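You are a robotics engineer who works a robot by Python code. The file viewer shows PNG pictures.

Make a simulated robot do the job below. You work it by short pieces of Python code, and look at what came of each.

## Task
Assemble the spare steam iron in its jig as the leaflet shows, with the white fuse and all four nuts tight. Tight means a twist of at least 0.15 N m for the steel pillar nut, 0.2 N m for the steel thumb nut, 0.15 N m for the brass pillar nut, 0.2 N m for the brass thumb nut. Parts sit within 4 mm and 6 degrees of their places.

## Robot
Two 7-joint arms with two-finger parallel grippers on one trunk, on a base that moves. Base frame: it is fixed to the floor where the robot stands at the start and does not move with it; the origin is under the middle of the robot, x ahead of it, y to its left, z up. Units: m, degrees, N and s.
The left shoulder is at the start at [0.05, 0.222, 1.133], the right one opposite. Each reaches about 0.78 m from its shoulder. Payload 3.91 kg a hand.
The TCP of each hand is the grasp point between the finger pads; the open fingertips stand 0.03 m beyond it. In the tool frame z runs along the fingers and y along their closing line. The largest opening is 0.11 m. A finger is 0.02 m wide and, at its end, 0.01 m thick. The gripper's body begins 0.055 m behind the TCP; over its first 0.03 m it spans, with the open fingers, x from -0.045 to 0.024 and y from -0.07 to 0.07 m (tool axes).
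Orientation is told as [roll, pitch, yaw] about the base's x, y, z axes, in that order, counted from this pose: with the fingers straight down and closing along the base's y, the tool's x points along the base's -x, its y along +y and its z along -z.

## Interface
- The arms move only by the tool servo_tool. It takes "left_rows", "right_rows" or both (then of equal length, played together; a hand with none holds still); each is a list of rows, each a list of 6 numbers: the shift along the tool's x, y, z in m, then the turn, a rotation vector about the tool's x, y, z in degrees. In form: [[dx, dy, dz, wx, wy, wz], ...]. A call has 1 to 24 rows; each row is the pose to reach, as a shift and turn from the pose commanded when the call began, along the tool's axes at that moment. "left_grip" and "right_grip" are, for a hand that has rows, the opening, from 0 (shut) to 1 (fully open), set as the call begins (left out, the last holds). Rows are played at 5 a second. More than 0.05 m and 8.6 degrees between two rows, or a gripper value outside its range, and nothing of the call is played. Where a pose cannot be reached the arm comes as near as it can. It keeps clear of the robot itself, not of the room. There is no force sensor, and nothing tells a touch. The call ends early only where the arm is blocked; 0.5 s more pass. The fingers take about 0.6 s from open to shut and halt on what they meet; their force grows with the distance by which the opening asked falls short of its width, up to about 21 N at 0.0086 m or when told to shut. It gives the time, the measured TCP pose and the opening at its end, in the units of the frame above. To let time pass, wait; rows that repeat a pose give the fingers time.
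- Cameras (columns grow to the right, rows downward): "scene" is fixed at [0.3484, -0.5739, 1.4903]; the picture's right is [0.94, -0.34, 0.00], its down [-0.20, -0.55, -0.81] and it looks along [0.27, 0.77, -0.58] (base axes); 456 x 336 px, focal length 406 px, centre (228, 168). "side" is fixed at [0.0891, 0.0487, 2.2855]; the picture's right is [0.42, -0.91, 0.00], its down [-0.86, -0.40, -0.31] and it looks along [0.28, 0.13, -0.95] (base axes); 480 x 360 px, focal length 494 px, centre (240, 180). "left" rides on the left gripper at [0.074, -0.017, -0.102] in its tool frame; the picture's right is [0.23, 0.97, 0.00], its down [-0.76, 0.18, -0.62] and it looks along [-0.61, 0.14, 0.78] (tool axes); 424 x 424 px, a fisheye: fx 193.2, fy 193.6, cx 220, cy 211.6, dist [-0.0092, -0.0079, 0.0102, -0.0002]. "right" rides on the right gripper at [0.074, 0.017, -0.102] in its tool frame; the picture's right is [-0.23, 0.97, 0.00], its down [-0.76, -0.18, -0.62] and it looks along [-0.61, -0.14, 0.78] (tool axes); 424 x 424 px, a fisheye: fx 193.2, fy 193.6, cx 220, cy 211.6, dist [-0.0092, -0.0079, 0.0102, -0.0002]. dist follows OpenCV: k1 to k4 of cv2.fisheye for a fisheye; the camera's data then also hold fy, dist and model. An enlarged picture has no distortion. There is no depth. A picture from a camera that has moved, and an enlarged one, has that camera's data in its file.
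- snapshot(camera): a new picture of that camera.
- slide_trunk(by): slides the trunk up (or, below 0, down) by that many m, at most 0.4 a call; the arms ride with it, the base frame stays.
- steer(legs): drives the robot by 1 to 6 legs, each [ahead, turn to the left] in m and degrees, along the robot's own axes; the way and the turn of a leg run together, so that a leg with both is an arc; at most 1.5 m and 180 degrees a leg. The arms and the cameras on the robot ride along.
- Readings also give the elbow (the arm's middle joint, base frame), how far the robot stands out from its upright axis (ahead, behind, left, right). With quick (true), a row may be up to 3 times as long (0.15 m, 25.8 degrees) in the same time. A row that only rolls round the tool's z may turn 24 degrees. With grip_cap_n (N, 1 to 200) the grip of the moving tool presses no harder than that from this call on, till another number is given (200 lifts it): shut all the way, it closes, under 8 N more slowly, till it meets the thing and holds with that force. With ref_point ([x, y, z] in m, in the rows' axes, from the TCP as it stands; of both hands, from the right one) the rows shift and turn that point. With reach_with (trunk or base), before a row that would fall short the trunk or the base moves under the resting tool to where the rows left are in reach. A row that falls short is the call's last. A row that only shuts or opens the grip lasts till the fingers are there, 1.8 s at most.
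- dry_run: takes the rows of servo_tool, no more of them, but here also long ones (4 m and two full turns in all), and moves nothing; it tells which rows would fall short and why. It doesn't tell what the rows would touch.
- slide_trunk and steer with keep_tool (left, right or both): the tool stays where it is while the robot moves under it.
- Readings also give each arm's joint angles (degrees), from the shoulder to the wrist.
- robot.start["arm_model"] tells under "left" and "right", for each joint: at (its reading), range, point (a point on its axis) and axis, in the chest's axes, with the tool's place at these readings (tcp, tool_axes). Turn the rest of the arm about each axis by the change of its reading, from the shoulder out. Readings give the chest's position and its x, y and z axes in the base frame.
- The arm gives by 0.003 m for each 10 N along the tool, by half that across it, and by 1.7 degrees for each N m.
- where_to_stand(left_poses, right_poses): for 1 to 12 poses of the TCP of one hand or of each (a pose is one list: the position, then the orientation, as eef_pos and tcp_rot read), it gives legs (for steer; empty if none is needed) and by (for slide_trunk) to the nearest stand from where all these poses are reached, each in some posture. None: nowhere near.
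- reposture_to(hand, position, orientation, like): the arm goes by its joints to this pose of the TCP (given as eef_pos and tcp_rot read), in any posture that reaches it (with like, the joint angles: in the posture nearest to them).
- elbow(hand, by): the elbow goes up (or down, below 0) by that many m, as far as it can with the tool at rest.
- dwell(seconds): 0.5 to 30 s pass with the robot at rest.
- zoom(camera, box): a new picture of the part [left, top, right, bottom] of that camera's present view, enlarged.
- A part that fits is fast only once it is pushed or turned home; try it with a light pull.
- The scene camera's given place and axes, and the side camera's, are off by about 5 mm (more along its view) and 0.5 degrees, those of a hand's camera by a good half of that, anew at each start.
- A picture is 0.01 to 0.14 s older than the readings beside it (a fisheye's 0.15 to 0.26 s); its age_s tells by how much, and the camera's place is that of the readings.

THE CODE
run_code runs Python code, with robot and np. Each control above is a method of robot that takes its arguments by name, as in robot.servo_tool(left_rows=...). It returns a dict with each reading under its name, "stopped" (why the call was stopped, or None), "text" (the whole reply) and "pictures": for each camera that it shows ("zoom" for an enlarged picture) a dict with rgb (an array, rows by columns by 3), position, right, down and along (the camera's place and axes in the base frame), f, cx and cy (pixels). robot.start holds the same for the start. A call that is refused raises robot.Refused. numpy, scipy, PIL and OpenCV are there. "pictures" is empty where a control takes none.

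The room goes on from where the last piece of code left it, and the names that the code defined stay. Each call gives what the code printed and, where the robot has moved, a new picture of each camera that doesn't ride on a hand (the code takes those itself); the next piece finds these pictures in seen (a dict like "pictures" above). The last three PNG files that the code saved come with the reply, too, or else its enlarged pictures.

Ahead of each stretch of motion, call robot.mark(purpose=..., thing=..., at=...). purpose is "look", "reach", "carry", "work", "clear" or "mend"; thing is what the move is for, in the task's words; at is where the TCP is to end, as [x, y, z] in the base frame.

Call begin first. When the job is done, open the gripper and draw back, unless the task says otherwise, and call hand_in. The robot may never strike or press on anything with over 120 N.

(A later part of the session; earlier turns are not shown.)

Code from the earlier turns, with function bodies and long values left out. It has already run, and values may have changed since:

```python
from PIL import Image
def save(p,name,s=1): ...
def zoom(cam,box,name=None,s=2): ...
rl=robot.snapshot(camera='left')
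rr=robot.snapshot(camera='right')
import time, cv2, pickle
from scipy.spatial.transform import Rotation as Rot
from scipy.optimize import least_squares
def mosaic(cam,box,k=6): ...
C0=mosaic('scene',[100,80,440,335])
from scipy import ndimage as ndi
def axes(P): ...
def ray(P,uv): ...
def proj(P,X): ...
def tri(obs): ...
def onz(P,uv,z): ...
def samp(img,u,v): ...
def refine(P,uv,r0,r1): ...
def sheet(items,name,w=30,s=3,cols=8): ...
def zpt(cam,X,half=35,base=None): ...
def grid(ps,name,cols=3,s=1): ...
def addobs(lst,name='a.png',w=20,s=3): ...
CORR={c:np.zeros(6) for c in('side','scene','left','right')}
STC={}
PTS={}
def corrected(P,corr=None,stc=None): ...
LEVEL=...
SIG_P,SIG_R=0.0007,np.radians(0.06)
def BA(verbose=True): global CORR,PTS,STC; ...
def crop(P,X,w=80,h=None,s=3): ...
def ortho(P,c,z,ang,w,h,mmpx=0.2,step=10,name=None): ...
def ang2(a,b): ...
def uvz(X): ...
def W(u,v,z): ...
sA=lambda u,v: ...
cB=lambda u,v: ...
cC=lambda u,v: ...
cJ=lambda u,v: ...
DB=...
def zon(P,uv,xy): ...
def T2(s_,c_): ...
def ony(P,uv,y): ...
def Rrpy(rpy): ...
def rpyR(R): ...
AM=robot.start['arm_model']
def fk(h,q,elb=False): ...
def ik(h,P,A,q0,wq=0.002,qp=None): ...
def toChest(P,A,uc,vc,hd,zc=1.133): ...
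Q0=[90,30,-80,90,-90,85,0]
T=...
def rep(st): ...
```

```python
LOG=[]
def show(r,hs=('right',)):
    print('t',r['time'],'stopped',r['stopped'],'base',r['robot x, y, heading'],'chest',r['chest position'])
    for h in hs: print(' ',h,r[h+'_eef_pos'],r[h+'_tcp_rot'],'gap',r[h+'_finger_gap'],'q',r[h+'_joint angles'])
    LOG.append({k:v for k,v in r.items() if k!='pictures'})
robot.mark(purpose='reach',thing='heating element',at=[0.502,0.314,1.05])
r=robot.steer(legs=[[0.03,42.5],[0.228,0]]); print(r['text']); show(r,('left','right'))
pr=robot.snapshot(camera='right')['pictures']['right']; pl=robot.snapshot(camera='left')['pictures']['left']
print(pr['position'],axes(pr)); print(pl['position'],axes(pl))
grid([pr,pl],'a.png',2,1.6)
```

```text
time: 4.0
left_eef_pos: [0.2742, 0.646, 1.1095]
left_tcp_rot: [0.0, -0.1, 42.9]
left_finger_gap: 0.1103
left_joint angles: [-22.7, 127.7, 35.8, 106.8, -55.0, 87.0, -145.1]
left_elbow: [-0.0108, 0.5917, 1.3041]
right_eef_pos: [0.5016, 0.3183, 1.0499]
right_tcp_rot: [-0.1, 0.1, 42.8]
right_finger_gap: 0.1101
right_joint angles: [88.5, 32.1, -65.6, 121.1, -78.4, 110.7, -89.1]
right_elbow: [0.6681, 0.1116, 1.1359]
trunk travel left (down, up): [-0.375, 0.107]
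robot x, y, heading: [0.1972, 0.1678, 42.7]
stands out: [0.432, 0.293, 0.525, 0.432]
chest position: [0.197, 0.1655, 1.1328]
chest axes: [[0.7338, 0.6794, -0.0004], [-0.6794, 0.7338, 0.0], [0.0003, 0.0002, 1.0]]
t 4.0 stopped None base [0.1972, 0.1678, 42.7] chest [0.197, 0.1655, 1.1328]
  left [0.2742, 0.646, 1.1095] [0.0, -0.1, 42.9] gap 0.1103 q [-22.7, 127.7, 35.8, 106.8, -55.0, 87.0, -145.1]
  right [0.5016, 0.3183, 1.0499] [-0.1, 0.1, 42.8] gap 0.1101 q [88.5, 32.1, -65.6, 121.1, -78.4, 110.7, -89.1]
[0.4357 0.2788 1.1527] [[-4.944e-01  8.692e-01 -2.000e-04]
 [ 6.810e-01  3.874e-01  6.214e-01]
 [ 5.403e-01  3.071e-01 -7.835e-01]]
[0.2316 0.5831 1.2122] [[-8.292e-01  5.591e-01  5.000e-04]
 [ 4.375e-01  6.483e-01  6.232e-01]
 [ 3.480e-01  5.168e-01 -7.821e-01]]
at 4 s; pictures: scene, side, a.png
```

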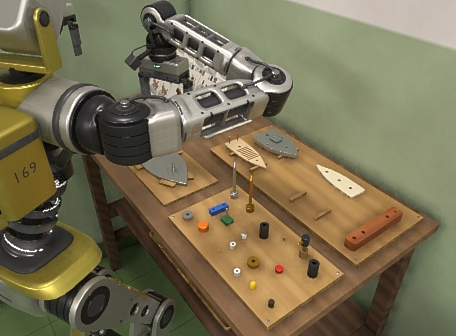

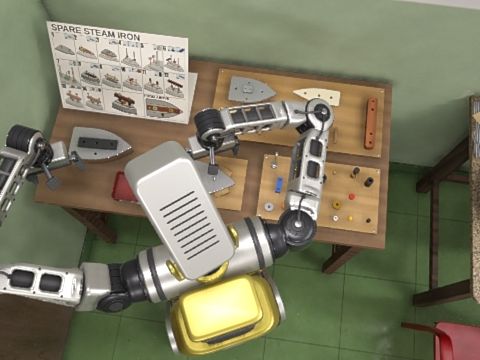

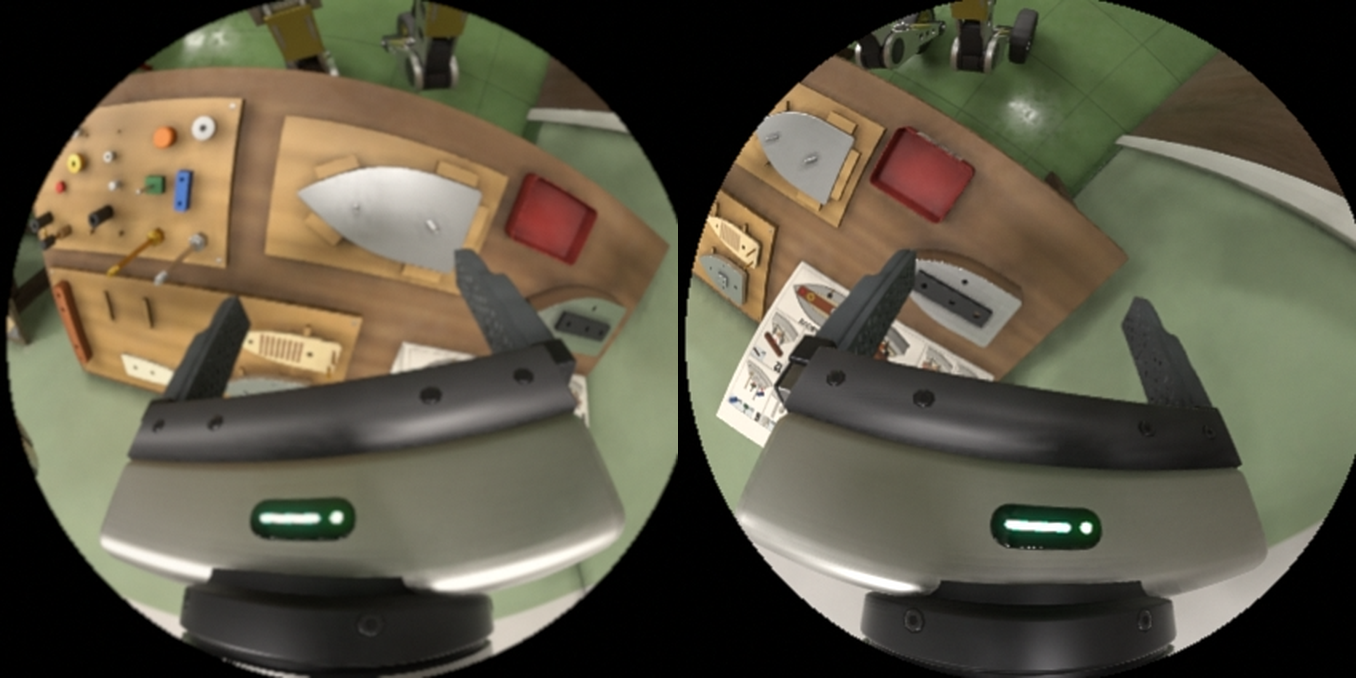

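```python
STN={}; CUR={}
def station(h,r,name=None):
    name=name or h[0].upper()+str(1+sum(1 for s in STN if s[0]==h[0].upper()))
    B=dict(robot.snapshot(camera=h)['pictures'][h]); B['cam']=h; B['st']=name
    STN[name]={'h':h,'B':B,'pos':np.array(r[h+'_eef_pos']),'R':Rrpy(r[h+'_tcp_rot']),'q':r[h+'_joint angles'],'gap':r[h+'_finger_gap'],'cmd':None if h not in CMD else (CMD[h][0].copy(),CMD[h][1].copy()),'epoch':EPOCH}
    CUR[h]=name; return name
CMD={}; EPOCH=1
def look(h,X,half=34):
    B=STN[CUR[h]]['B']; u,v=proj(corrected(B),np.array(X,float))
    u=np.clip(u,half,424-half); v=np.clip(v,half,424-half)
    p=dict(robot.zoom(camera=h,box=[float(u-half),float(v-half),float(u+half),float(v+half)])['pictures']['zoom']); p['cam']=h; p['st']=CUR[h]
    return p
def circ(P,X,r,srch=0.003,tol=0.0004,pol=0,arc=None):
    """fit a level circle of radius r near X in view P. returns centre (3d), radius, inlier share, tile"""
    Q=corrected(P); px=max(0.00004,(r+srch)/110); n=int((r+srch+tol)/px)+6
    g=(np.arange(-n,n+1))*px; U,V=np.meshgrid(g,-g)
    Xs=np.array(X)+np.stack([U,V,0*U],-1); uv=proj(Q,Xs.reshape(-1,3)).reshape(2*n+1,2*n+1,2).astype(np.float32)-.5
    im=cv2.remap(P['rgb'],uv[...,0],uv[...,1],cv2.INTER_CUBIC,borderMode=cv2.BORDER_REPLICATE)
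    f=np.sqrt(im.astype(np.float32)+8); sg=max(1.0,0.0001/px)
    gx=ndi.gaussian_filter(f,(sg,sg,0),order=(0,1,0)); gy=ndi.gaussian_filter(f,(sg,sg,0),order=(1,0,0))
    a=np.linspace(0,2*np.pi,72,endpoint=False) if arc is None else np.radians(np.linspace(arc[0],arc[1],60))
    ca,sa=np.cos(a),-np.sin(a); m=int(srch/px); rp=r/px; sc=np.zeros((2*m+1,2*m+1))
    for c_,s_ in zip(ca,sa):
        x=int(round(n+rp*c_)); y=int(round(n+rp*s_)); d=gx[y-m:y+m+1,x-m:x+m+1]*c_+gy[y-m:y+m+1,x-m:x+m+1]*s_
        sc+=np.sqrt(np.linalg.norm(d,axis=2) if pol==0 else np.maximum(0,pol*d.mean(2)))
    y,x=np.unravel_index(sc.argmax(),sc.shape); c=np.array([n+x-m,n+y-m],float); rr=rp
    for it in range(2):
        rs=np.arange(rr-tol/px,rr+tol/px,.25); xs=c[0]+np.outer(ca,rs); ys=c[1]+np.outer(sa,rs)
        d=samp(gx,xs+.5,ys+.5)*ca[:,None,None]+samp(gy,xs+.5,ys+.5)*sa[:,None,None]
        d=np.linalg.norm(d,axis=2) if pol==0 else pol*d.mean(2); k=d.argmax(1); i=np.arange(len(a)); ex,ey=xs[i,k],ys[i,k]
        s=least_squares(lambda p:np.r_[np.hypot(ex-p[0],ey-p[1])-p[2],(p[2]-rp)*(0.3 if arc is None else 3)],[c[0],c[1],rr],loss='cauchy',f_scale=0.00008/px); c=s.x[:2]; rr=s.x[2]
    q=np.mean(np.abs(s.fun[:-1])*px<0.00015)
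    Xc=np.array(X)+np.array([(c[0]-n)*px,-(c[1]-n)*px,0])
    k=200/(2*n+1); t=cv2.resize(im,(200,200),interpolation=cv2.INTER_CUBIC)
    for aa in a[::3]: cv2.circle(t,(int((c[0]+.5+rr*np.cos(aa))*k),int((c[1]+.5-rr*np.sin(aa))*k)),1,(0,255,0),-1)
    return Xc,rr*px,q,t
RAD={'h_r':.00465,'h_f':.00365,'p_r':.00465,'p_f':.00365,'p_far':.0027,'p_near':.0027,'p_t1':.0025,'p_t2':.0025,'c_f':.00465,'c_m':.00465,'c_r':.00465,'g1':.0032,'g2':.0045,'g3':.0045,'g4':.0045,'blue1':.0028,'blue2':.0028,'tn_s':.0043,'tn_b':.0043,'bead1':.0028,'bead2':.0028,'sp1':.0046,'sp2':.0046,'cv_f':.0046,'cv_m':.0046,'cv_r':.0046,'cv_v':.0046,'st_r':.0029,'st_f':.0021}
for k in('A_fl','A_fr','A_nl','A_nr','B_fl','B_fr','B_nl','B_nr'): RAD[k]=.0035
LAST={}
def meas(h,names,srch=0.003,png='a.png',add=True,qmin=0.6):
    tiles=[]; out={}
    for k in names:
        P=look(h,PTS[k]); X,rr,q,t=circ(P,PTS[k],RAD[k],srch); ok=q>=qmin and abs(rr-RAD[k])<0.00035
        uv=proj(corrected(P),X); out[k]=X; LAST[k]=(P,k,uv,0.6 if k[0] not in 'AB' else 1.2)
        if ok and add: DB.append(LAST[k])
        cv2.putText(t,f'{k} {q:.2f}'+('' if ok else ' NO'),(2,12),0,0.45,(255,255,0),1); tiles.append({'rgb':t})
        print(k,'d',np.round((X-PTS[k])[:2]*1000,2),'r',round(rr*1000,2),'q',round(q,2),'' if ok else 'NO')
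    if png: grid(tiles,png,min(6,len(tiles)))
    return out
station('right',r); station('left',r)
meas('right',['st_r','st_f','A_nl','A_fl','B_nl','tn_s','blue1','blue2','bead1','tn_b','h_r','h_f','cv_f','cv_m','cv_r','cv_v','sp1','c_m','c_r'],0.005)
meas('left',['st_r','st_f','B_nl','h_r','h_f','p_r','p_f','cv_f','cv_m','cv_r','cv_v'],0.005,'b.png');
```

```text
st_r d [-1.34 -5.35] r 2.8 q 0.31 NO
st_f d [1.62 1.09] r 2.0 q 1.0 
A_nl d [1.77 1.85] r 3.13 q 0.85 NO
A_fl d [1.25 1.83] r 3.26 q 0.89 
B_nl d [1.48 0.85] r 3.12 q 0.76 NO
tn_s d [1.58 1.99] r 4.0 q 0.88 
blue1 d [1.24 1.95] r 2.5 q 0.78 
blue2 d [1.44 1.98] r 2.5 q 0.83 
bead1 d [1.48 2.37] r 2.57 q 0.46 NO
tn_b d [1.48 2.63] r 3.65 q 0.71 NO
h_r d [0.68 1.25] r 4.38 q 0.61 
h_f d [0.57 1.65] r 3.36 q 0.62 
cv_f d [ 2.17 -0.18] r 4.06 q 0.57 NO
cv_m d [ 2.03 -0.49] r 4.15 q 0.57 NO
cv_r d [ 1.89 -0.51] r 3.95 q 0.57 NO
cv_v d [ 2.16 -0.28] r 3.84 q 0.71 NO
sp1 d [1.12 2.33] r 3.91 q 0.61 NO
c_m d [-0.16  2.27] r 4.18 q 0.58 NO
c_r d [-0.02  2.4 ] r 4.17 q 0.47 NO
st_r d [1.33 3.3 ] r 2.75 q 0.76 
st_f d [1.09 2.75] r 2.11 q 0.6 NO
B_nl d [1.02 3.37] r 3.49 q 0.51 NO
h_r d [-0.13  4.  ] r 4.06 q 0.64 NO
h_f d [0.1  3.73] r 3.01 q 0.49 NO
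p_r d [-0.67  4.1 ] r 4.12 q 0.43 NO
p_f d [-0.38  4.39] r 3.32 q 0.57 NO
cv_f d [0.92 3.6 ] r 4.4 q 0.71 
cv_m d [0.84 3.13] r 4.44 q 0.72 
cv_r d [0.76 3.29] r 4.46 q 0.76 
cv_v d [0.68 3.44] r 4.12 q 0.69 NO
at 4 s; pictures: a.png, b.png
```

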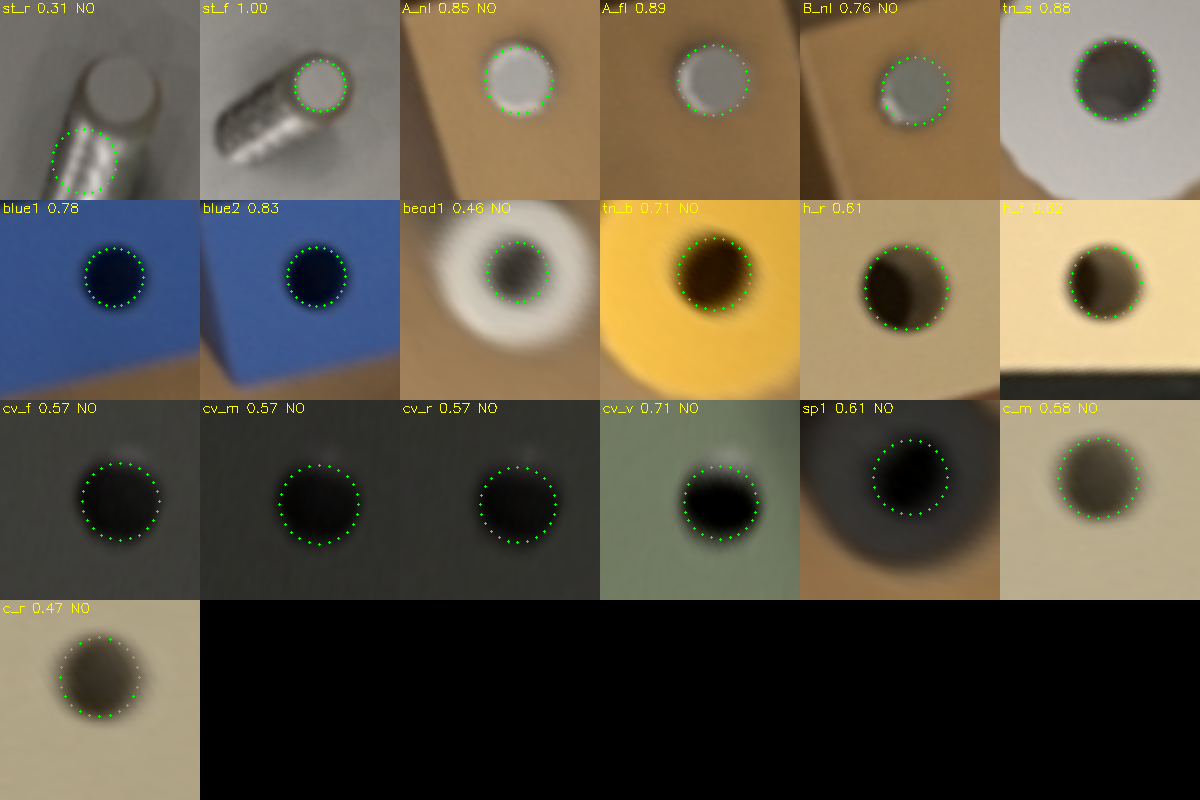

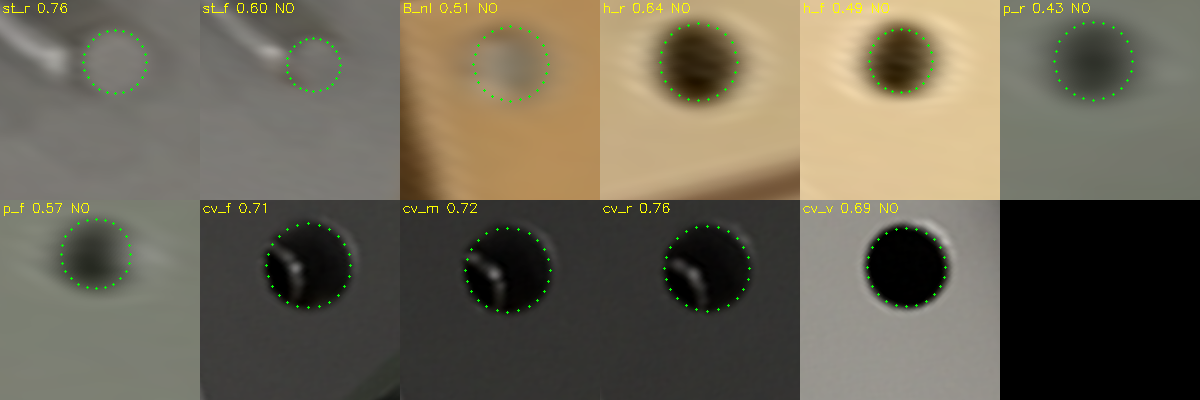

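```python
import inspect
src_circ='''
def circ(P,X,r,srch=0.003,tol=0.0005,pol=0,arc=None):
    Q=corrected(P); px=max(0.00004,(r+srch)/110); n=int((r+srch+tol)/px)+6
    res=np.linalg.norm(np.array(X)-Q['position'])/P['f']*(((np.array(X)-Q['position'])@Q['along'])/np.linalg.norm(np.array(X)-Q['position']))
    g=(np.arange(-n,n+1))*px; U,V=np.meshgrid(g,-g)
    Xs=np.array(X)+np.stack([U,V,0*U],-1); uv=proj(Q,Xs.reshape(-1,3)).reshape(2*n+1,2*n+1,2).astype(np.float32)-.5
    im=cv2.remap(P['rgb'],uv[...,0],uv[...,1],cv2.INTER_CUBIC,borderMode=cv2.BORDER_REPLICATE)
    f=im.astype(np.float32); sg=max(1.0,0.6*res/px)
    gx=ndi.gaussian_filter(f,(sg,sg,0),order=(0,1,0)); gy=ndi.gaussian_filter(f,(sg,sg,0),order=(1,0,0))
    a=np.linspace(0,2*np.pi,72,endpoint=False) if arc is None else np.radians(np.linspace(arc[0],arc[1],60))
    ca,sa=np.cos(a),-np.sin(a); m=int(srch/px); rp=r/px; sc=np.zeros((2*m+1,2*m+1))
    for c_,s_ in zip(ca,sa):
        x=int(round(n+rp*c_)); y=int(round(n+rp*s_)); d=gx[y-m:y+m+1,x-m:x+m+1]*c_+gy[y-m:y+m+1,x-m:x+m+1]*s_
        sc+=np.sqrt(np.linalg.norm(d,axis=2) if pol==0 else np.maximum(0,pol*d.mean(2)))
    y,x=np.unravel_index(sc.argmax(),sc.shape); c=np.array([n+x-m,n+y-m],float); rr=rp
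    for it in range(2):
        rs=np.arange(rr-tol/px,rr+tol/px,.25); xs=c[0]+np.outer(ca,rs); ys=c[1]+np.outer(sa,rs)
        d=samp(gx,xs+.5,ys+.5)*ca[:,None,None]+samp(gy,xs+.5,ys+.5)*sa[:,None,None]
        d=np.linalg.norm(d,axis=2) if pol==0 else pol*d.mean(2); k=d.argmax(1); i=np.arange(len(a)); ex,ey=xs[i,k],ys[i,k]
        s=least_squares(lambda p:np.r_[np.hypot(ex-p[0],ey-p[1])-p[2],(p[2]-rp)*(0.3 if arc is None else 3)],[c[0],c[1],rr],loss='cauchy',f_scale=max(0.00008,0.4*res)/px); c=s.x[:2]; rr=s.x[2]
    q=np.mean(np.abs(s.fun[:-1])*px<max(0.00015,0.7*res))
    Xc=np.array(X)+np.array([(c[0]-n)*px,-(c[1]-n)*px,0])
    k=200/(2*n+1); t=cv2.resize(im,(200,200),interpolation=cv2.INTER_CUBIC)
    for aa in a[::3]: cv2.circle(t,(int((c[0]+.5+rr*np.cos(aa))*k),int((c[1]+.5-rr*np.sin(aa))*k)),1,(0,255,0),-1)
    return Xc,rr*px,q,t
'''
exec(src_circ)
RAD.update({k:.00445 for k in('h_r','p_r','c_f','c_m','c_r','sp1','sp2','cv_f','cv_m','cv_r','cv_v','g2','g3','g4')}); RAD.update(h_f=.00345,p_f=.00345,blue1=.0025,blue2=.0025,bead1=.0025,bead2=.0025,tn_s=.004,tn_b=.004,p_far=.0025,p_near=.0025,st_r=.0028,st_f=.002,g1=.003)
for k in RAD:
    if k[0] in 'AB': RAD[k]=.0032
DB=[d for d in DB if not(d[1]=='h_r' and d[0]['st']=='L0')]
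sd=BA(False)
DB=[d for d in DB if d[0]['st'] not in('R1','L1')]
meas('right',['st_r','st_f','A_nl','A_fl','B_nl','tn_s','blue1','blue2','bead1','tn_b','h_r','h_f','cv_f','cv_m','cv_r','cv_v','sp1','c_m','c_r'],0.0012)
meas('left',['st_r','st_f','h_r','h_f','p_r','p_f','cv_f','cv_m','cv_r','cv_v'],0.0012,'b.png')
sd=BA()
for n in('st_r','st_f','h_r','h_f','A_nl','A_nr'): print(n,PTS[n].round(4),(sd[n]*1000).round(1))
print(np.linalg.norm(PTS['st_r']-PTS['st_f']),np.linalg.norm(PTS['h_r']-PTS['h_f']))
```

```text
st_r d [ 0.11 -0.18] r 2.92 q 1.0 
st_f d [ 0.03 -0.05] r 1.97 q 1.0 
A_nl d [0.1  0.03] r 3.11 q 1.0 
A_fl d [0.12 0.08] r 3.22 q 1.0 
B_nl d [ 0.42 -0.14] r 3.25 q 0.92 
tn_s d [ 0.04 -0.01] r 4.12 q 1.0 
blue1 d [-0.01 -0.01] r 2.72 q 1.0 
blue2 d [ 0.04 -0.  ] r 2.7 q 1.0 
bead1 d [0.08 0.08] r 2.53 q 1.0 
tn_b d [0.1  0.06] r 3.78 q 1.0 
h_r d [-0.13 -0.12] r 4.55 q 1.0 
h_f d [-0.13 -0.08] r 3.54 q 1.0 
cv_f d [ 0.14 -0.55] r 4.36 q 0.89 
cv_m d [ 0.18 -0.43] r 4.31 q 0.85 
cv_r d [ 0.35 -0.53] r 4.24 q 0.83 
cv_v d [ 0.2 -0.5] r 3.96 q 0.83 NO
sp1 d [0.12 0.04] r 3.82 q 1.0 NO
c_m d [ 0.02 -0.14] r 4.31 q 1.0 
c_r d [-0.05 -0.11] r 4.33 q 1.0 
st_r d [ 0.21 -0.05] r 2.62 q 1.0 
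st_f d [-0.82 -0.56] r 2.15 q 0.92 
h_r d [-0.62  0.31] r 4.14 q 1.0 
h_f d [-0.65  0.06] r 3.21 q 1.0 
p_r d [-0.57 -0.06] r 3.62 q 1.0 NO
p_f d [-0.95  0.22] r 2.89 q 1.0 NO
cv_f d [-0.   -0.31] r 4.54 q 0.85 
cv_m d [-0.05  0.01] r 4.6 q 0.99 
cv_r d [-0.1  -0.24] r 4.57 q 1.0 
cv_v d [-0.17  0.17] r 4.41 q 1.0 
cost 16.0 n 141 rms 0.26
side [ 0.4 -1.1 -1.2] [0.3  0.17 0.2 ] sd [3.  3.  3.9]
scene [-0.6  5.4 -7. ] [-0.27 -0.29 -0.11] sd [2.8 2.3 3.4]
left [2.  0.8 0.2] [ 0.06 -0.21  0.1 ] sd [1.3 1.7 1.9]
right [ 2.5 -0.6 -1. ] [-0.03  0.09 -0.11] sd [1.6 1.7 2. ]
L0 [0.17 0.38 0.05] [ 0.02 -0.   -0.  ]
L1 [ 0.06 -0.3  -0.04] [-0.02 -0.01 -0.01]
R0 [ 0.05 -0.15 -0.38] [-0.02  0.01  0.01]
R1 [-0.26  0.17  0.41] [0.02 0.   0.  ]
st_r [0.4765 0.4082 0.8475] [2.  1.6 2.4]
st_f [0.5017 0.325  0.8476] [2.  1.6 2.4]
h_r [0.7148 0.3734 0.8263] [2.7 2.1 2.5]
h_f [0.7364 0.2892 0.8263] [2.8 2.1 2.5]
A_nl [0.4594 0.1514 0.8138] [1.9 1.6 2.5]
A_nr [ 0.5616 -0.1854  0.8137] [2.5 2.5 2.5]
0.08695104008280917 0.0869585877658118
at 4 s; pictures: a.png, b.png
```

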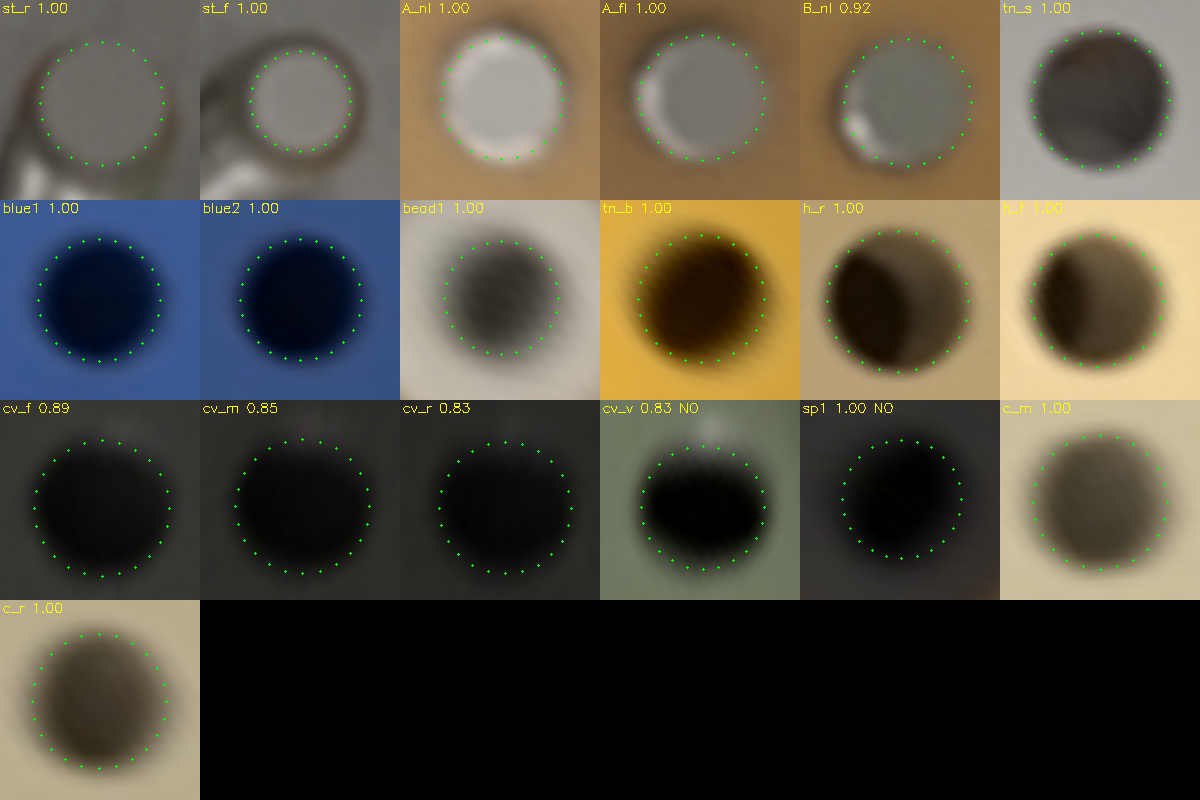

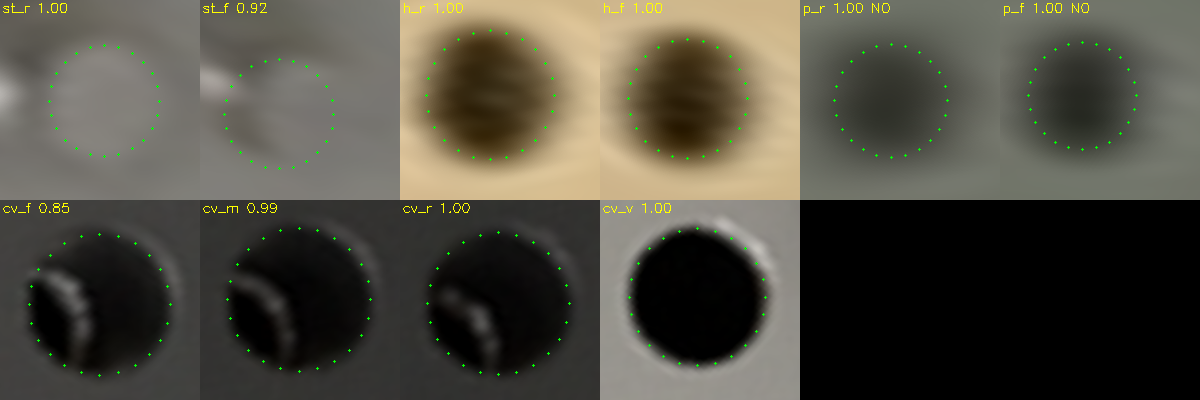

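```python
DB=[d for d in DB if not(d[1]=='st_f' and d[0]['st']=='L1')]
# nominal mount from the readings
for h in('left','right'):
    ss=[STN[k] for k in STN if STN[k]['h']==h]
    s=ss[0]; print(h,s['R'].T@(s['B']['position']-s['pos']),(s['R'].T@axes(s['B']).T).T.round(4))
s=STN['R1']
ps=[look('right',s['pos']+s['R']@np.array([0,y,0.018]),36) for y in(0.06,-0.06)]
FT=ps
for p,y in zip(ps,(0.055,-0.055)):
    Q=corrected(p); im=cv2.resize(p['rgb'],None,fx=1.6,fy=1.6,interpolation=cv2.INTER_CUBIC); im=(255*(im/255.)**0.6).astype(np.uint8)
    for x in(-.01,.01):
        for yy in(y,y+np.sign(y)*.01):
            for z in(.03,.02):
                u=proj(Q,s['pos']+s['R']@np.array([x,yy,z]))*1.6; cv2.circle(im,(int(u[0]),int(u[1])),2,(255,0,0) if z==.03 else (0,255,0),-1)
    p['ann']=im
grid([{'rgb':p['ann']} for p in ps],'a.png',2)
zoom('scene',[130,0,210,100],'b.png',2.5)
```

```text
left [ 0.07384431 -0.01707824 -0.10282904] [[ 2.268e-01  9.740e-01 -9.000e-04]
 [-7.629e-01  1.771e-01 -6.219e-01]
 [-6.054e-01  1.417e-01  7.832e-01]]
right [ 0.07537003  0.01561364 -0.10269602] [[-0.2278  0.9737 -0.0019]
 [-0.7618 -0.1795 -0.6224]
 [-0.6065 -0.1404  0.7827]]
at 4 s; pictures: a.png, b.png
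```

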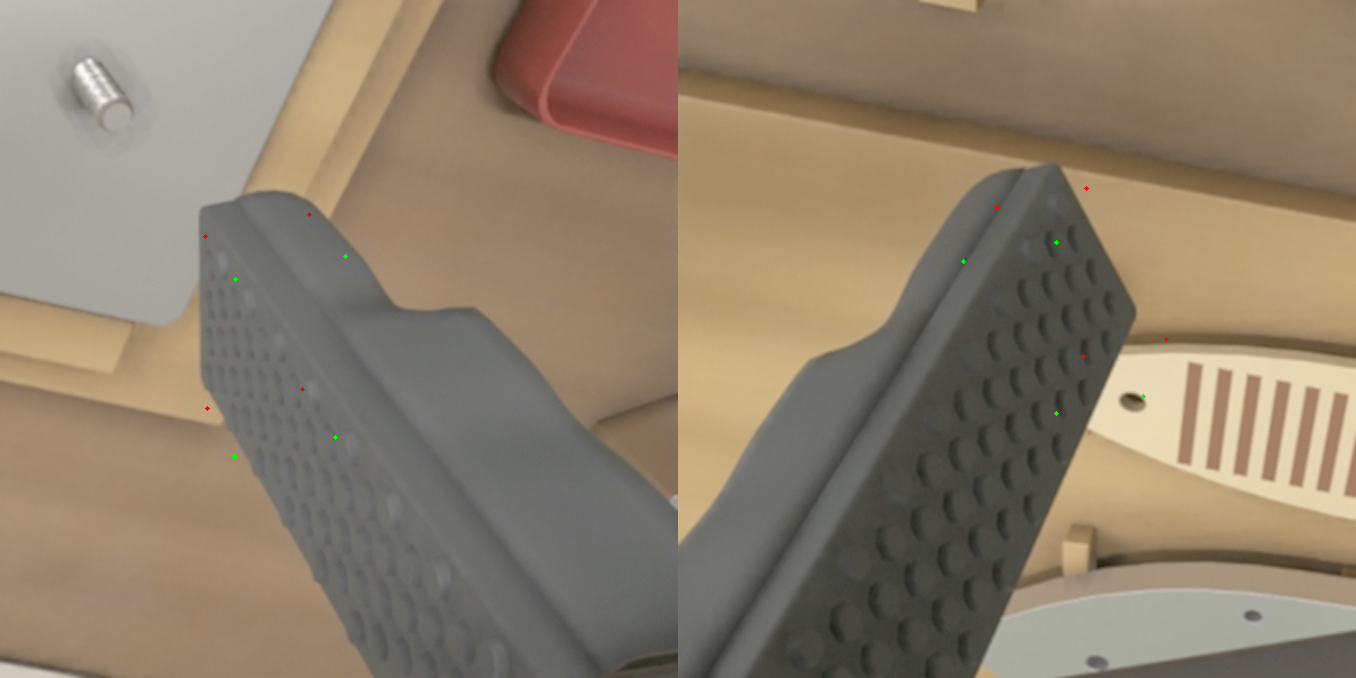

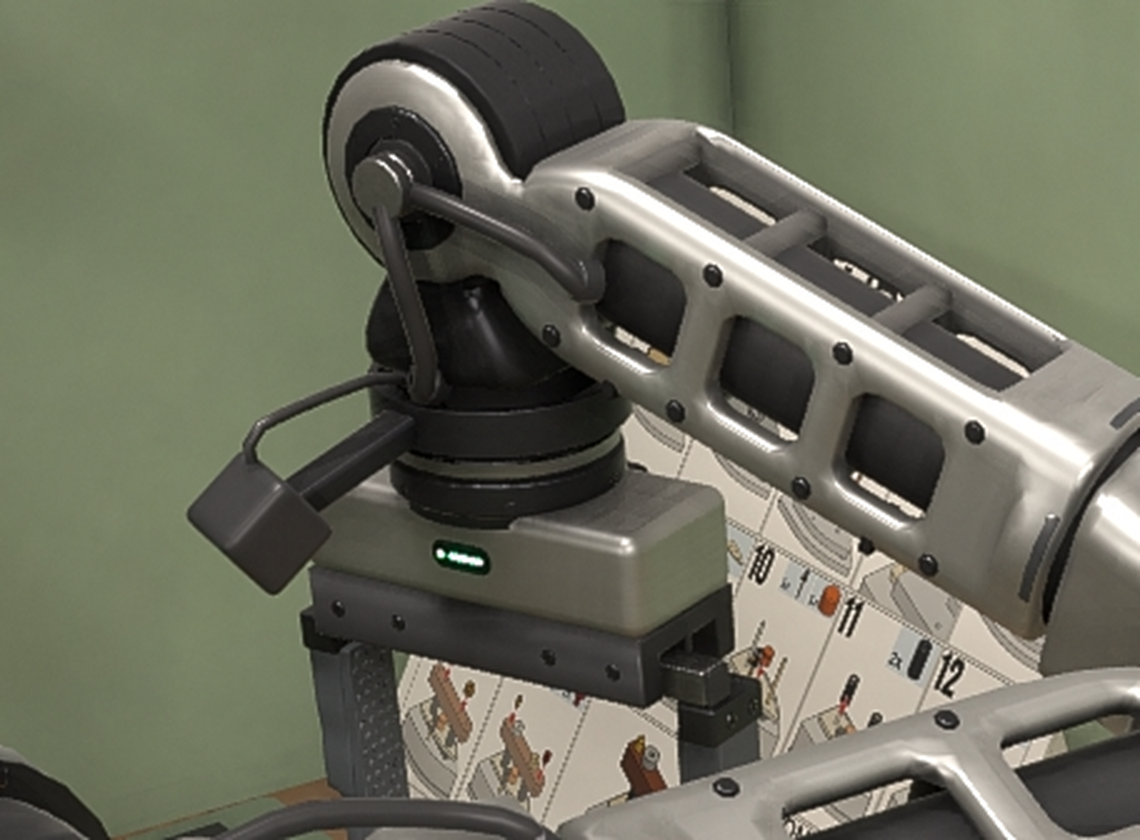

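```python
def mnom(h):
    s=1 if h=='right' else -1
    rt=np.array([-0.2287*s,0.9735,0]); rt/=np.linalg.norm(rt); al=np.array([-0.6060,-0.14236*s,0.7826]); al-=rt*(al@rt); al/=np.linalg.norm(al)
    return np.array([0.074,0.01725*s,-0.1022]),np.array([rt,np.cross(al,rt),al]).T
def fuse(S):
    t,M=mnom(S['h']); A=axes(S['B']).T; U,_,Vt=np.linalg.svd(A); Rc=U@Vt@M.T
    Rf=Rot.from_matrix([Rc,S['R']]).mean(weights=[2,1]).as_matrix()
    pf=0.5*(S['pos']+S['B']['position']-Rf@t); S['pf'],S['Rf']=pf,Rf
    S['rawcam']=(S['B']['position'].copy(),A); S['cp']=pf+Rf@t; S['cA']=Rf@M
def stamp(P):
    S=STN[P['st']]; P['position']=S['cp']; P['right'],P['down'],P['along']=S['cA'].T; return P
for h,nm,rr_ in(('left','L0',rl),('right','R0',rr)):
    B=dict(rr_['pictures'][h]); B['cam']=h; B['st']=nm
    STN[nm]={'h':h,'B':B,'pos':np.array(robot.start[h+'_eef_pos']),'R':Rrpy(robot.start[h+'_tcp_rot']),'cmd':None,'epoch':0,'gap':0.11}
for S in STN.values(): fuse(S); stamp(S['B'])
for d in DB:
    if d[0]['st'] in STN: stamp(d[0])
def station(h,r):
    name=h[0].upper()+str(sum(1 for s in STN if s[0]==h[0].upper()))
    B=dict(robot.snapshot(camera=h)['pictures'][h]); B['cam']=h; B['st']=name
    S=STN[name]={'h':h,'B':B,'pos':np.array(r[h+'_eef_pos']),'R':Rrpy(r[h+'_tcp_rot']),'q':r[h+'_joint angles'],'gap':r[h+'_finger_gap'],'cmd':None if h not in CMD else (CMD[h][0].copy(),CMD[h][1].copy()),'epoch':EPOCH}
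    fuse(S); stamp(B); CUR[h]=name; return name
def look(h,X,half=34):
    B=STN[CUR[h]]['B']; u,v=proj(corrected(B),np.array(X,float))
    u=np.clip(u,half,424-half); v=np.clip(v,half,424-half)
    p=dict(robot.zoom(camera=h,box=[float(u-half),float(v-half),float(u+half),float(v+half)])['pictures']['zoom']); p['cam']=h; p['st']=CUR[h]
    return stamp(p)
def toolpose(name):
    S=STN[name]; s=STC.get(name,np.zeros(6)); Rs=Rot.from_rotvec(s[3:]).as_matrix(); t,M=mnom(S['h'])
    R=Rs@S['Rf']; return S['cp']+s[:3]-R@t,R
FOBS=[(FT[0],(.01,.055,.03),np.array((200,207))/1.6),(FT[0],(-.01,.055,.03),np.array((203.5,386))/1.6),(FT[1],(.01,-.055,.03),np.array((379,162))/1.6),(FT[1],(-.01,-.055,.03),np.array((459,311))/1.6)]
def fres(h,c):
    t,M=mnom(h); pos=t+M@c[:3]; A=M@Rot.from_rotvec(c[3:]).as_matrix(); out=[]
    for P,X,uv in FOBS:
        if P['cam']!=h: continue
        q=A.T@(np.array(X)-pos); out+=list((P['f']*q[:2]/q[2]+[P['cx'],P['cy']]-uv)*q[2]/P['f'])
    return np.array(out)
s=least_squares(lambda x:fres('right',np.r_[x,CORR['right'][3:]])*1000,np.zeros(3)); print(s.x*1000,s.fun.round(2),'tool',mnom('right')[0]+mnom('right')[1]@s.x)
print('BA tool',mnom('right')[0]+mnom('right')[1]@CORR['right'][:3])
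```

```text
[3.0991086  1.36669857 1.05036311] [-0.03 -0.34 -0.18 -0.39 -0.16 -0.03  0.37  0.76] tool [ 0.07161346  0.01987282 -0.10222875]
BA tool [ 0.07448826  0.01994349 -0.10263895]
at 4 s; pictures: none, as the robot has not moved
```

```python
def BA(verbose=True,last=3):
    global CORR,STC,PTS
    cnt={}
    for P,k,_,_ in DB: cnt.setdefault(k,set()).add(P['st'])
    names=sorted(n for n in cnt if len(cnt[n])>=2); ns=set(names)
    db=[d for d in DB if d[1] in ns]
    sts=[s for s in STN if any(P['st']==s for P,_,_,_ in db)]; cams=list(CORR)
    x0=np.concatenate([CORR[c] for c in cams]+[STC.get(s,np.zeros(6)) for s in sts]+[PTS[n] if n in PTS else tri([(corrected(P),uv) for P,k,uv,_ in db if k==n])[0] for n in names])
    n0=24+6*len(sts)
    ci=np.array([cams.index(P['cam']) for P,_,_,_ in db]); si=np.array([sts.index(P['st']) if P['st'] in sts else len(sts) for P,_,_,_ in db]); pi=np.array([names.index(k) for _,k,_,_ in db])
    A0=np.array([axes(P).T for P,_,_,_ in db]); U,_,Vt=np.linalg.svd(A0); A0=U@Vt
    p0=np.array([P['position'] for P,_,_,_ in db]); ff=np.array([P['f'] for P,_,_,_ in db]); cc=np.array([[P['cx'],P['cy']] for P,_,_,_ in db]); uv=np.array([d[2] for d in db]); sg=np.array([d[3] for d in db])
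    pri=np.concatenate([[.005,.005,.008]+[np.radians(.5)]*3]*2+[[.003]*3+[np.radians(.3)]*3]*2+[[SIG_P]*3+[SIG_R]*3]*len(sts))
    lev=[[names.index(n) for n in g if n in ns] for g in LEVEL]; lev=[g for g in lev if len(g)>1]
    dist=[(names.index(a),names.index(b),d) for a,b,d in DIST if a in ns and b in ns]
    vert=[(names.index(a),names.index(b)) for a,b in VERT if a in ns and b in ns]
    def res(x,raw=False):
        C=x[:24].reshape(4,6); S=np.vstack([x[24:n0].reshape(-1,6),np.zeros(6)]); X=x[n0:].reshape(-1,3)
        A=Rot.from_rotvec(S[:,3:]).as_matrix()[si]@A0@Rot.from_rotvec(C[:,3:]).as_matrix()[ci]
        pos=p0+np.einsum('nij,nj->ni',A0,C[ci,:3])+S[si,:3]
        c=np.einsum('nji,nj->ni',A,X[pi]-pos); e=ff[:,None]*c[:,:2]/c[:,2:]+cc-uv
        s2=np.hypot(sg,ff*0.00006/np.abs(c[:,2])); e=e/s2[:,None]
        if raw: return e
        n=np.linalg.norm(e,axis=1,keepdims=True); e=e/np.sqrt(np.sqrt(1+(n/2)**2))
        return np.concatenate([e.ravel(),x[:n0]/pri,fres('left',C[2])/0.0005,fres('right',C[3])/0.0005,[(np.linalg.norm(X[a]-X[b])-d)/0.0001 for a,b,d in dist]]+[(X[a,:2]-X[b,:2])/0.0003 for a,b in vert]+[(X[g,2]-X[g,2].mean())/0.0001 for g in lev])
    s=least_squares(res,x0,x_scale=0.001,max_nfev=12,ftol=1e-5); x=s.x
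    CORR={c:x[6*i:6*i+6] for i,c in enumerate(cams)}; STC={t:x[24+6*i:30+6*i] for i,t in enumerate(sts)}; PTS.update({n:x[n0+3*i:n0+3*i+3] for i,n in enumerate(names)})
    e=res(x,True); sd=np.sqrt(np.diag(np.linalg.inv(s.jac.T@s.jac)))
    if verbose:
        print('cost',round(s.cost,1),'n',len(db))
        for i,c in enumerate(cams):
            if c in('left','right'): print(c,'mount',np.round((mnom(c)[0]+mnom(c)[1]@CORR[c][:3])*1000,2),np.round(np.degrees(CORR[c][3:]),2),'sd',np.round(sd[6*i:6*i+3]*1000,1))
        for t in sts[-last:]: i=24+6*sts.index(t); print(t,np.round(STC[t][:3]*1000,2),np.round(np.degrees(STC[t][3:]),2))
        for d,ee in zip(db,e):
            if np.linalg.norm(ee)>3 and (d[0]['st'] in sts[-last:]): print('  big',d[0]['st'],d[1],ee.round(1))
    return {n:sd[n0+3*i:n0+3*i+3] for i,n in enumerate(names)}
DIST=[]; VERT=[]; SIG_P,SIG_R=0.0005,np.radians(0.05)
sd=BA()
def pose6(name,near=None):
    p,R=toolpose(name); v=np.r_[p,rpyR(R)]
    if near is not None: v[5]+=360*np.round((near-v[5])/360)
    return v
C6={'right':pose6('R1'),'left':pose6('L1')}; print(C6)
def path(start,wps,vmax=0.04,wmax=8.0,blend=0.03,ramp=1.5):
    P=[np.array(start,float)]+[np.array(w,float) for w in wps]; dense=[P[0]]
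    for i in range(1,len(P)):
        a,b=P[i-1],P[i]
        if i<len(P)-1:
            c=P[i+1]; la,lb=np.linalg.norm((b-a)[:3]),np.linalg.norm((c-b)[:3]); bl=blend[i-1] if np.ndim(blend) else blend
            s0=b+(a-b)*min(.5,bl/max(la,1e-6)); s1=b+(c-b)*min(.5,bl/max(lb,1e-6))
            st=dense[-1]; dense+=[st+(s0-st)*t for t in np.linspace(0,1,30)[1:]]
            dense+=[(1-t)**2*s0+2*t*(1-t)*b+t*t*s1 for t in np.linspace(0,1,20)[1:]]
        else: st=dense[-1]; dense+=[st+(b-st)*t for t in np.linspace(0,1,30)[1:]]
    D=np.array(dense); Rs=Rot.from_euler('xyz',D[:,3:],degrees=True)
    ds=np.maximum(np.linalg.norm(np.diff(D[:,:3],axis=0),axis=1)/vmax,np.degrees((Rs[1:]*Rs[:-1].inv()).magnitude())/wmax)+1e-9
    s=np.r_[0,np.cumsum(ds)]; L=s[-1]
    for n in range(1,200):
        k=np.arange(n)+.5; v=np.minimum(1,np.minimum(k,n-k)/ramp) if ramp else np.ones(n)
        if v.sum()>=L*0.999: break
    t=np.cumsum(v)/v.sum()*L
    return np.array([np.interp(t,s,D[:,j]) for j in range(6)]).T
def rows_of(start,poses):
    R0_=Rrpy(start[3:]); out=[]; prev=np.zeros(3)
    for p in poses:
        w=np.degrees(Rot.from_matrix(R0_.T@Rrpy(p[3:])).as_rotvec()); n=np.linalg.norm(w)
        if n>1e-6:
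            w2=w-360*w/n
            if np.linalg.norm(w2-prev)<np.linalg.norm(w-prev): w=w2
        prev=w; out.append([float(x) for x in np.r_[R0_.T@(p[:3]-start[:3]),w]])
    return out
LR={}
def play(h,poses,grip=None,dry=False,quiet=False,**kw):
    global LR
    if dry:
        idx=np.unique(np.linspace(0,len(poses)-1,min(24,len(poses))).round().astype(int))
        t=robot.dry_run(**{h+'_rows':rows_of(C6[h],np.array(poses)[idx])})['text']; print('dry',len(poses),'rows:',t); return t.startswith('every')
    poses=np.array(poses); nch=int(np.ceil(len(poses)/24))
    for ch in np.array_split(poses,nch):
        a={h+'_rows':rows_of(C6[h],ch)}
        if grip is not None: a[h+'_grip']=float(np.clip(grip/0.11,0,1))
        r=robot.servo_tool(**a,**kw); C6[h]=ch[-1].copy(); CMD[h]=(C6[h][:3].copy(),Rrpy(C6[h][3:])); LR=r
        if r['stopped'] or 'short' in r['text']: print('!!!',r['text']); show(r,(h,)); raise RuntimeError('stopped')
    if not quiet: show(r,(h,))
    return r
def move(h,wps,grip=None,dry=False,vmax=0.04,wmax=8.0,blend=0.03,ramp=1.5,check=True,**kw):
    ps=path(C6[h],wps,vmax,wmax,blend,ramp)
    if dry: return play(h,ps,dry=True)
    if check and len(ps)>4:
        idx=np.unique(np.linspace(0,len(ps)-1,min(24,len(ps))).round().astype(int))
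        t=robot.dry_run(**{h+'_rows':rows_of(C6[h],ps[idx])})['text']
        if not t.startswith('every'): raise RuntimeError(t)
    return play(h,ps,grip,**kw)
def P6(p,yaw,pitch=0,roll=0): return np.r_[p,roll,pitch,yaw]
def Z(z): return np.array([0,0,z])
def along(a,b,s):
    d=(PTS[b]-PTS[a])*[1,1,0]; return (PTS[a]+PTS[b])/2+d/np.linalg.norm(d)*s
g=along('h_r','h_f',-0.014); yh=ang2(PTS['h_r'],PTS['h_f']); print(g,yh)
tgt=P6(g+Z(0.075),yh)
robot.mark(purpose='reach',thing='heating element',at=list(map(float,tgt[:3])))
r=move('right',[tgt],grip=0.082); station('right',r)
save(STN[CUR['right']]['B'],'a.png',2)
```

```text
cost 18.8 n 140
left mount [  71.87  -13.14 -101.61] [ 0.02 -0.17 -0.01] sd [0.7 1.  0.8]
right mount [  71.88   19.7  -102.38] [-0.06  0.19 -0.23] sd [0.3 0.4 0.6]
L1 [ 0.05 -0.12  0.22] [-0.01 -0.02 -0.02]
L0 [ 0.1   0.24 -0.24] [0.01 0.01 0.02]
R0 [ 0.02  0.01 -0.17] [-0.01  0.   -0.  ]
  big R0 B_nl [0.2 4.7]
{'right': array([ 5.01389731e-01,  3.17250070e-01,  1.05032801e+00, -1.75578398e-02,
        8.76380036e-02,  4.28320824e+01]), 'left': array([ 2.74299615e-01,  6.45927984e-01,  1.11001359e+00,  8.01335021e-03,
       -6.52634620e-02,  4.28061976e+01])}
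[0.72568904 0.34794986 0.82413913] -75.44653969019646
t 7.8 stopped None base [0.1977, 0.1682, 42.7] chest [0.1963, 0.1662, 1.1294]
  right [0.7262, 0.348, 0.8982] [-0.2, 0.1, -75.4] gap 0.0818 q [83.8, 41.4, -88.3, 83.2, -94.1, 87.0, -20.0]
at 8 s; pictures: scene, side, a.png
```

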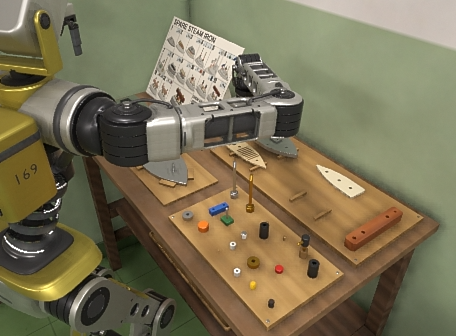

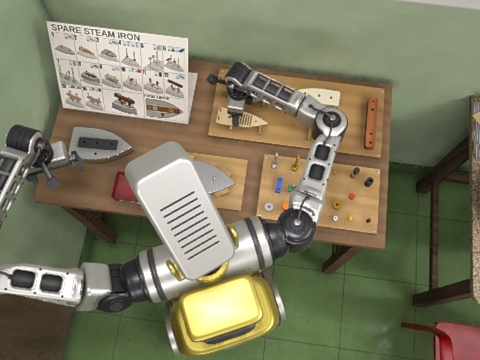

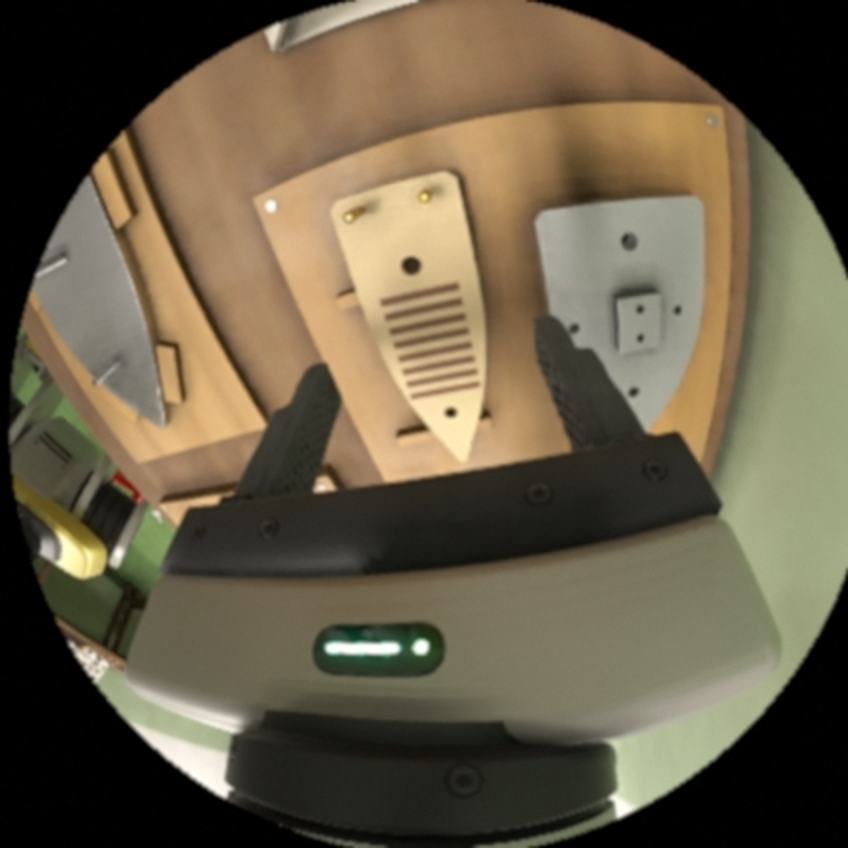

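```python
RAD.update(h_r=.00455,h_f=.00355,p_r=.00455,p_f=.00355,p_far=.0027,p_t1=.0025,p_t2=.0025,st_r=.0029,blue1=.0027,blue2=.0027,tn_s=.0041)
meas('right',['h_r','h_f','p_r','p_f','p_far','p_t1','p_t2','B_nl','B_fl'],0.002)
sd=BA(); print('pose',pose6(CUR['right']).round(4),'cmd',C6['right'].round(4))
for n in('st_r','st_f','h_r','h_f','p_r','B_nl','A_nl'): print(n,PTS[n].round(4),(sd[n]*1000).round(1))
def vplane(P,a,b,z0,z1,mmpx=0.05,name=None,step=1):
    """view on the upright plane through a,b (xy); z grid in mm"""
    Q=corrected(P); a=np.array(a[:2]); b=np.array(b[:2]); L=np.linalg.norm(b-a); nu=int(L*1000/mmpx); nv=int((z1-z0)*1000/mmpx)
    U,V=np.meshgrid((np.arange(nu)+.5)/nu,z1-(np.arange(nv)+.5)*mmpx/1000)
    X=np.concatenate([a+U[...,None]*(b-a),V[...,None]],-1); uv=proj(Q,X.reshape(-1,3)).reshape(nv,nu,2).astype(np.float32)-.5
    im=cv2.remap(P['rgb'],uv[...,0],uv[...,1],cv2.INTER_CUBIC)
    for zz in range(int(np.ceil(z0*1000/step))*step,int(z1*1000)+1,step):
        y=int((z1*1000-zz)/mmpx); cv2.line(im,(0,y),(14,y),(0,255,255),1); cv2.line(im,(nu//2-4,y),(nu//2+4,y),(0,255,255),1); cv2.putText(im,str(zz),(16,y+4),0,0.38,(255,255,0),1)
    if name: Image.fromarray(im).save(name)
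    return {'rgb':im}
def loc(a,b,s,t,z=None):
    d=(PTS[b]-PTS[a])*[1,1,0]; d/=np.linalg.norm(d); X=(PTS[a]+PTS[b])/2+d*s+np.array([-d[1],d[0],0])*t
    if z is not None: X[2]=z
    return X
o=[vplane(C0,loc('h_r','h_f',-0.07,-0.0289),loc('h_r','h_f',-0.02,-0.0289),0.808,0.830,0.08,step=2),
vplane(C0,loc('p_r','p_f',-0.06,-0.0438),loc('p_r','p_f',-0.01,-0.0438),0.808,0.836,0.08,step=2)]
grid(o,'b.png',2)
p=look('right',loc('p_r','p_f',-0.04,-0.044),34); save(p,'c.png',2)
```

```text
h_r d [-2.72 -2.17] r 4.34 q 0.56 NO
h_f d [-2.71 -2.76] r 3.52 q 0.78 
p_r d [-2.74 -2.61] r 4.65 q 0.97 
p_f d [-2.52 -2.89] r 3.56 q 0.92 
p_far d [-2.52 -2.62] r 2.75 q 1.0 
p_t1 d [-2.73 -2.49] r 2.39 q 0.97 
p_t2 d [-2.7  -2.58] r 2.39 q 0.9 
B_nl d [-2.43 -2.22] r 2.63 q 0.53 NO
B_fl d [-2.4  -1.98] r 3.3 q 0.96 
cost 22.8 n 147
left mount [  72.44  -13.81 -102.04] [ 0.07 -0.2   0.04] sd [0.6 1.  0.8]
right mount [  72.21   19.89 -103.05] [ 0.    0.17 -0.19] sd [0.3 0.3 0.6]
L0 [ 0.21  0.33 -0.19] [ 0.02 -0.    0.03]
R0 [-0.03  0.2  -0.16] [-0.    0.    0.01]
R2 [ 0.34  0.29 -0.03] [ 0.01 -0.01  0.  ]
  big R0 B_nl [-0.2  4.6]
pose [  0.7264   0.348    0.8987  -0.1527   0.1547 -75.4213] cmd [  0.7257   0.3479   0.8991   0.       0.     -75.4465]
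st_r [0.4775 0.4101 0.8467] [0.5 0.5 0.8]
st_f [0.503  0.3268 0.8467] [0.4 0.4 0.8]
h_r [0.716  0.3754 0.8257] [0.5 0.5 0.7]
h_f [0.7378 0.2911 0.8258] [0.5 0.5 0.7]
p_r [0.8158 0.3981 0.8329] [0.6 0.5 0.8]
B_nl [0.6448 0.4079 0.8121] [0.6 0.5 0.8]
A_nl [0.4607 0.1527 0.8132] [0.4 0.4 0.7]
at 8 s; pictures: a.png, b.png, c.png
```

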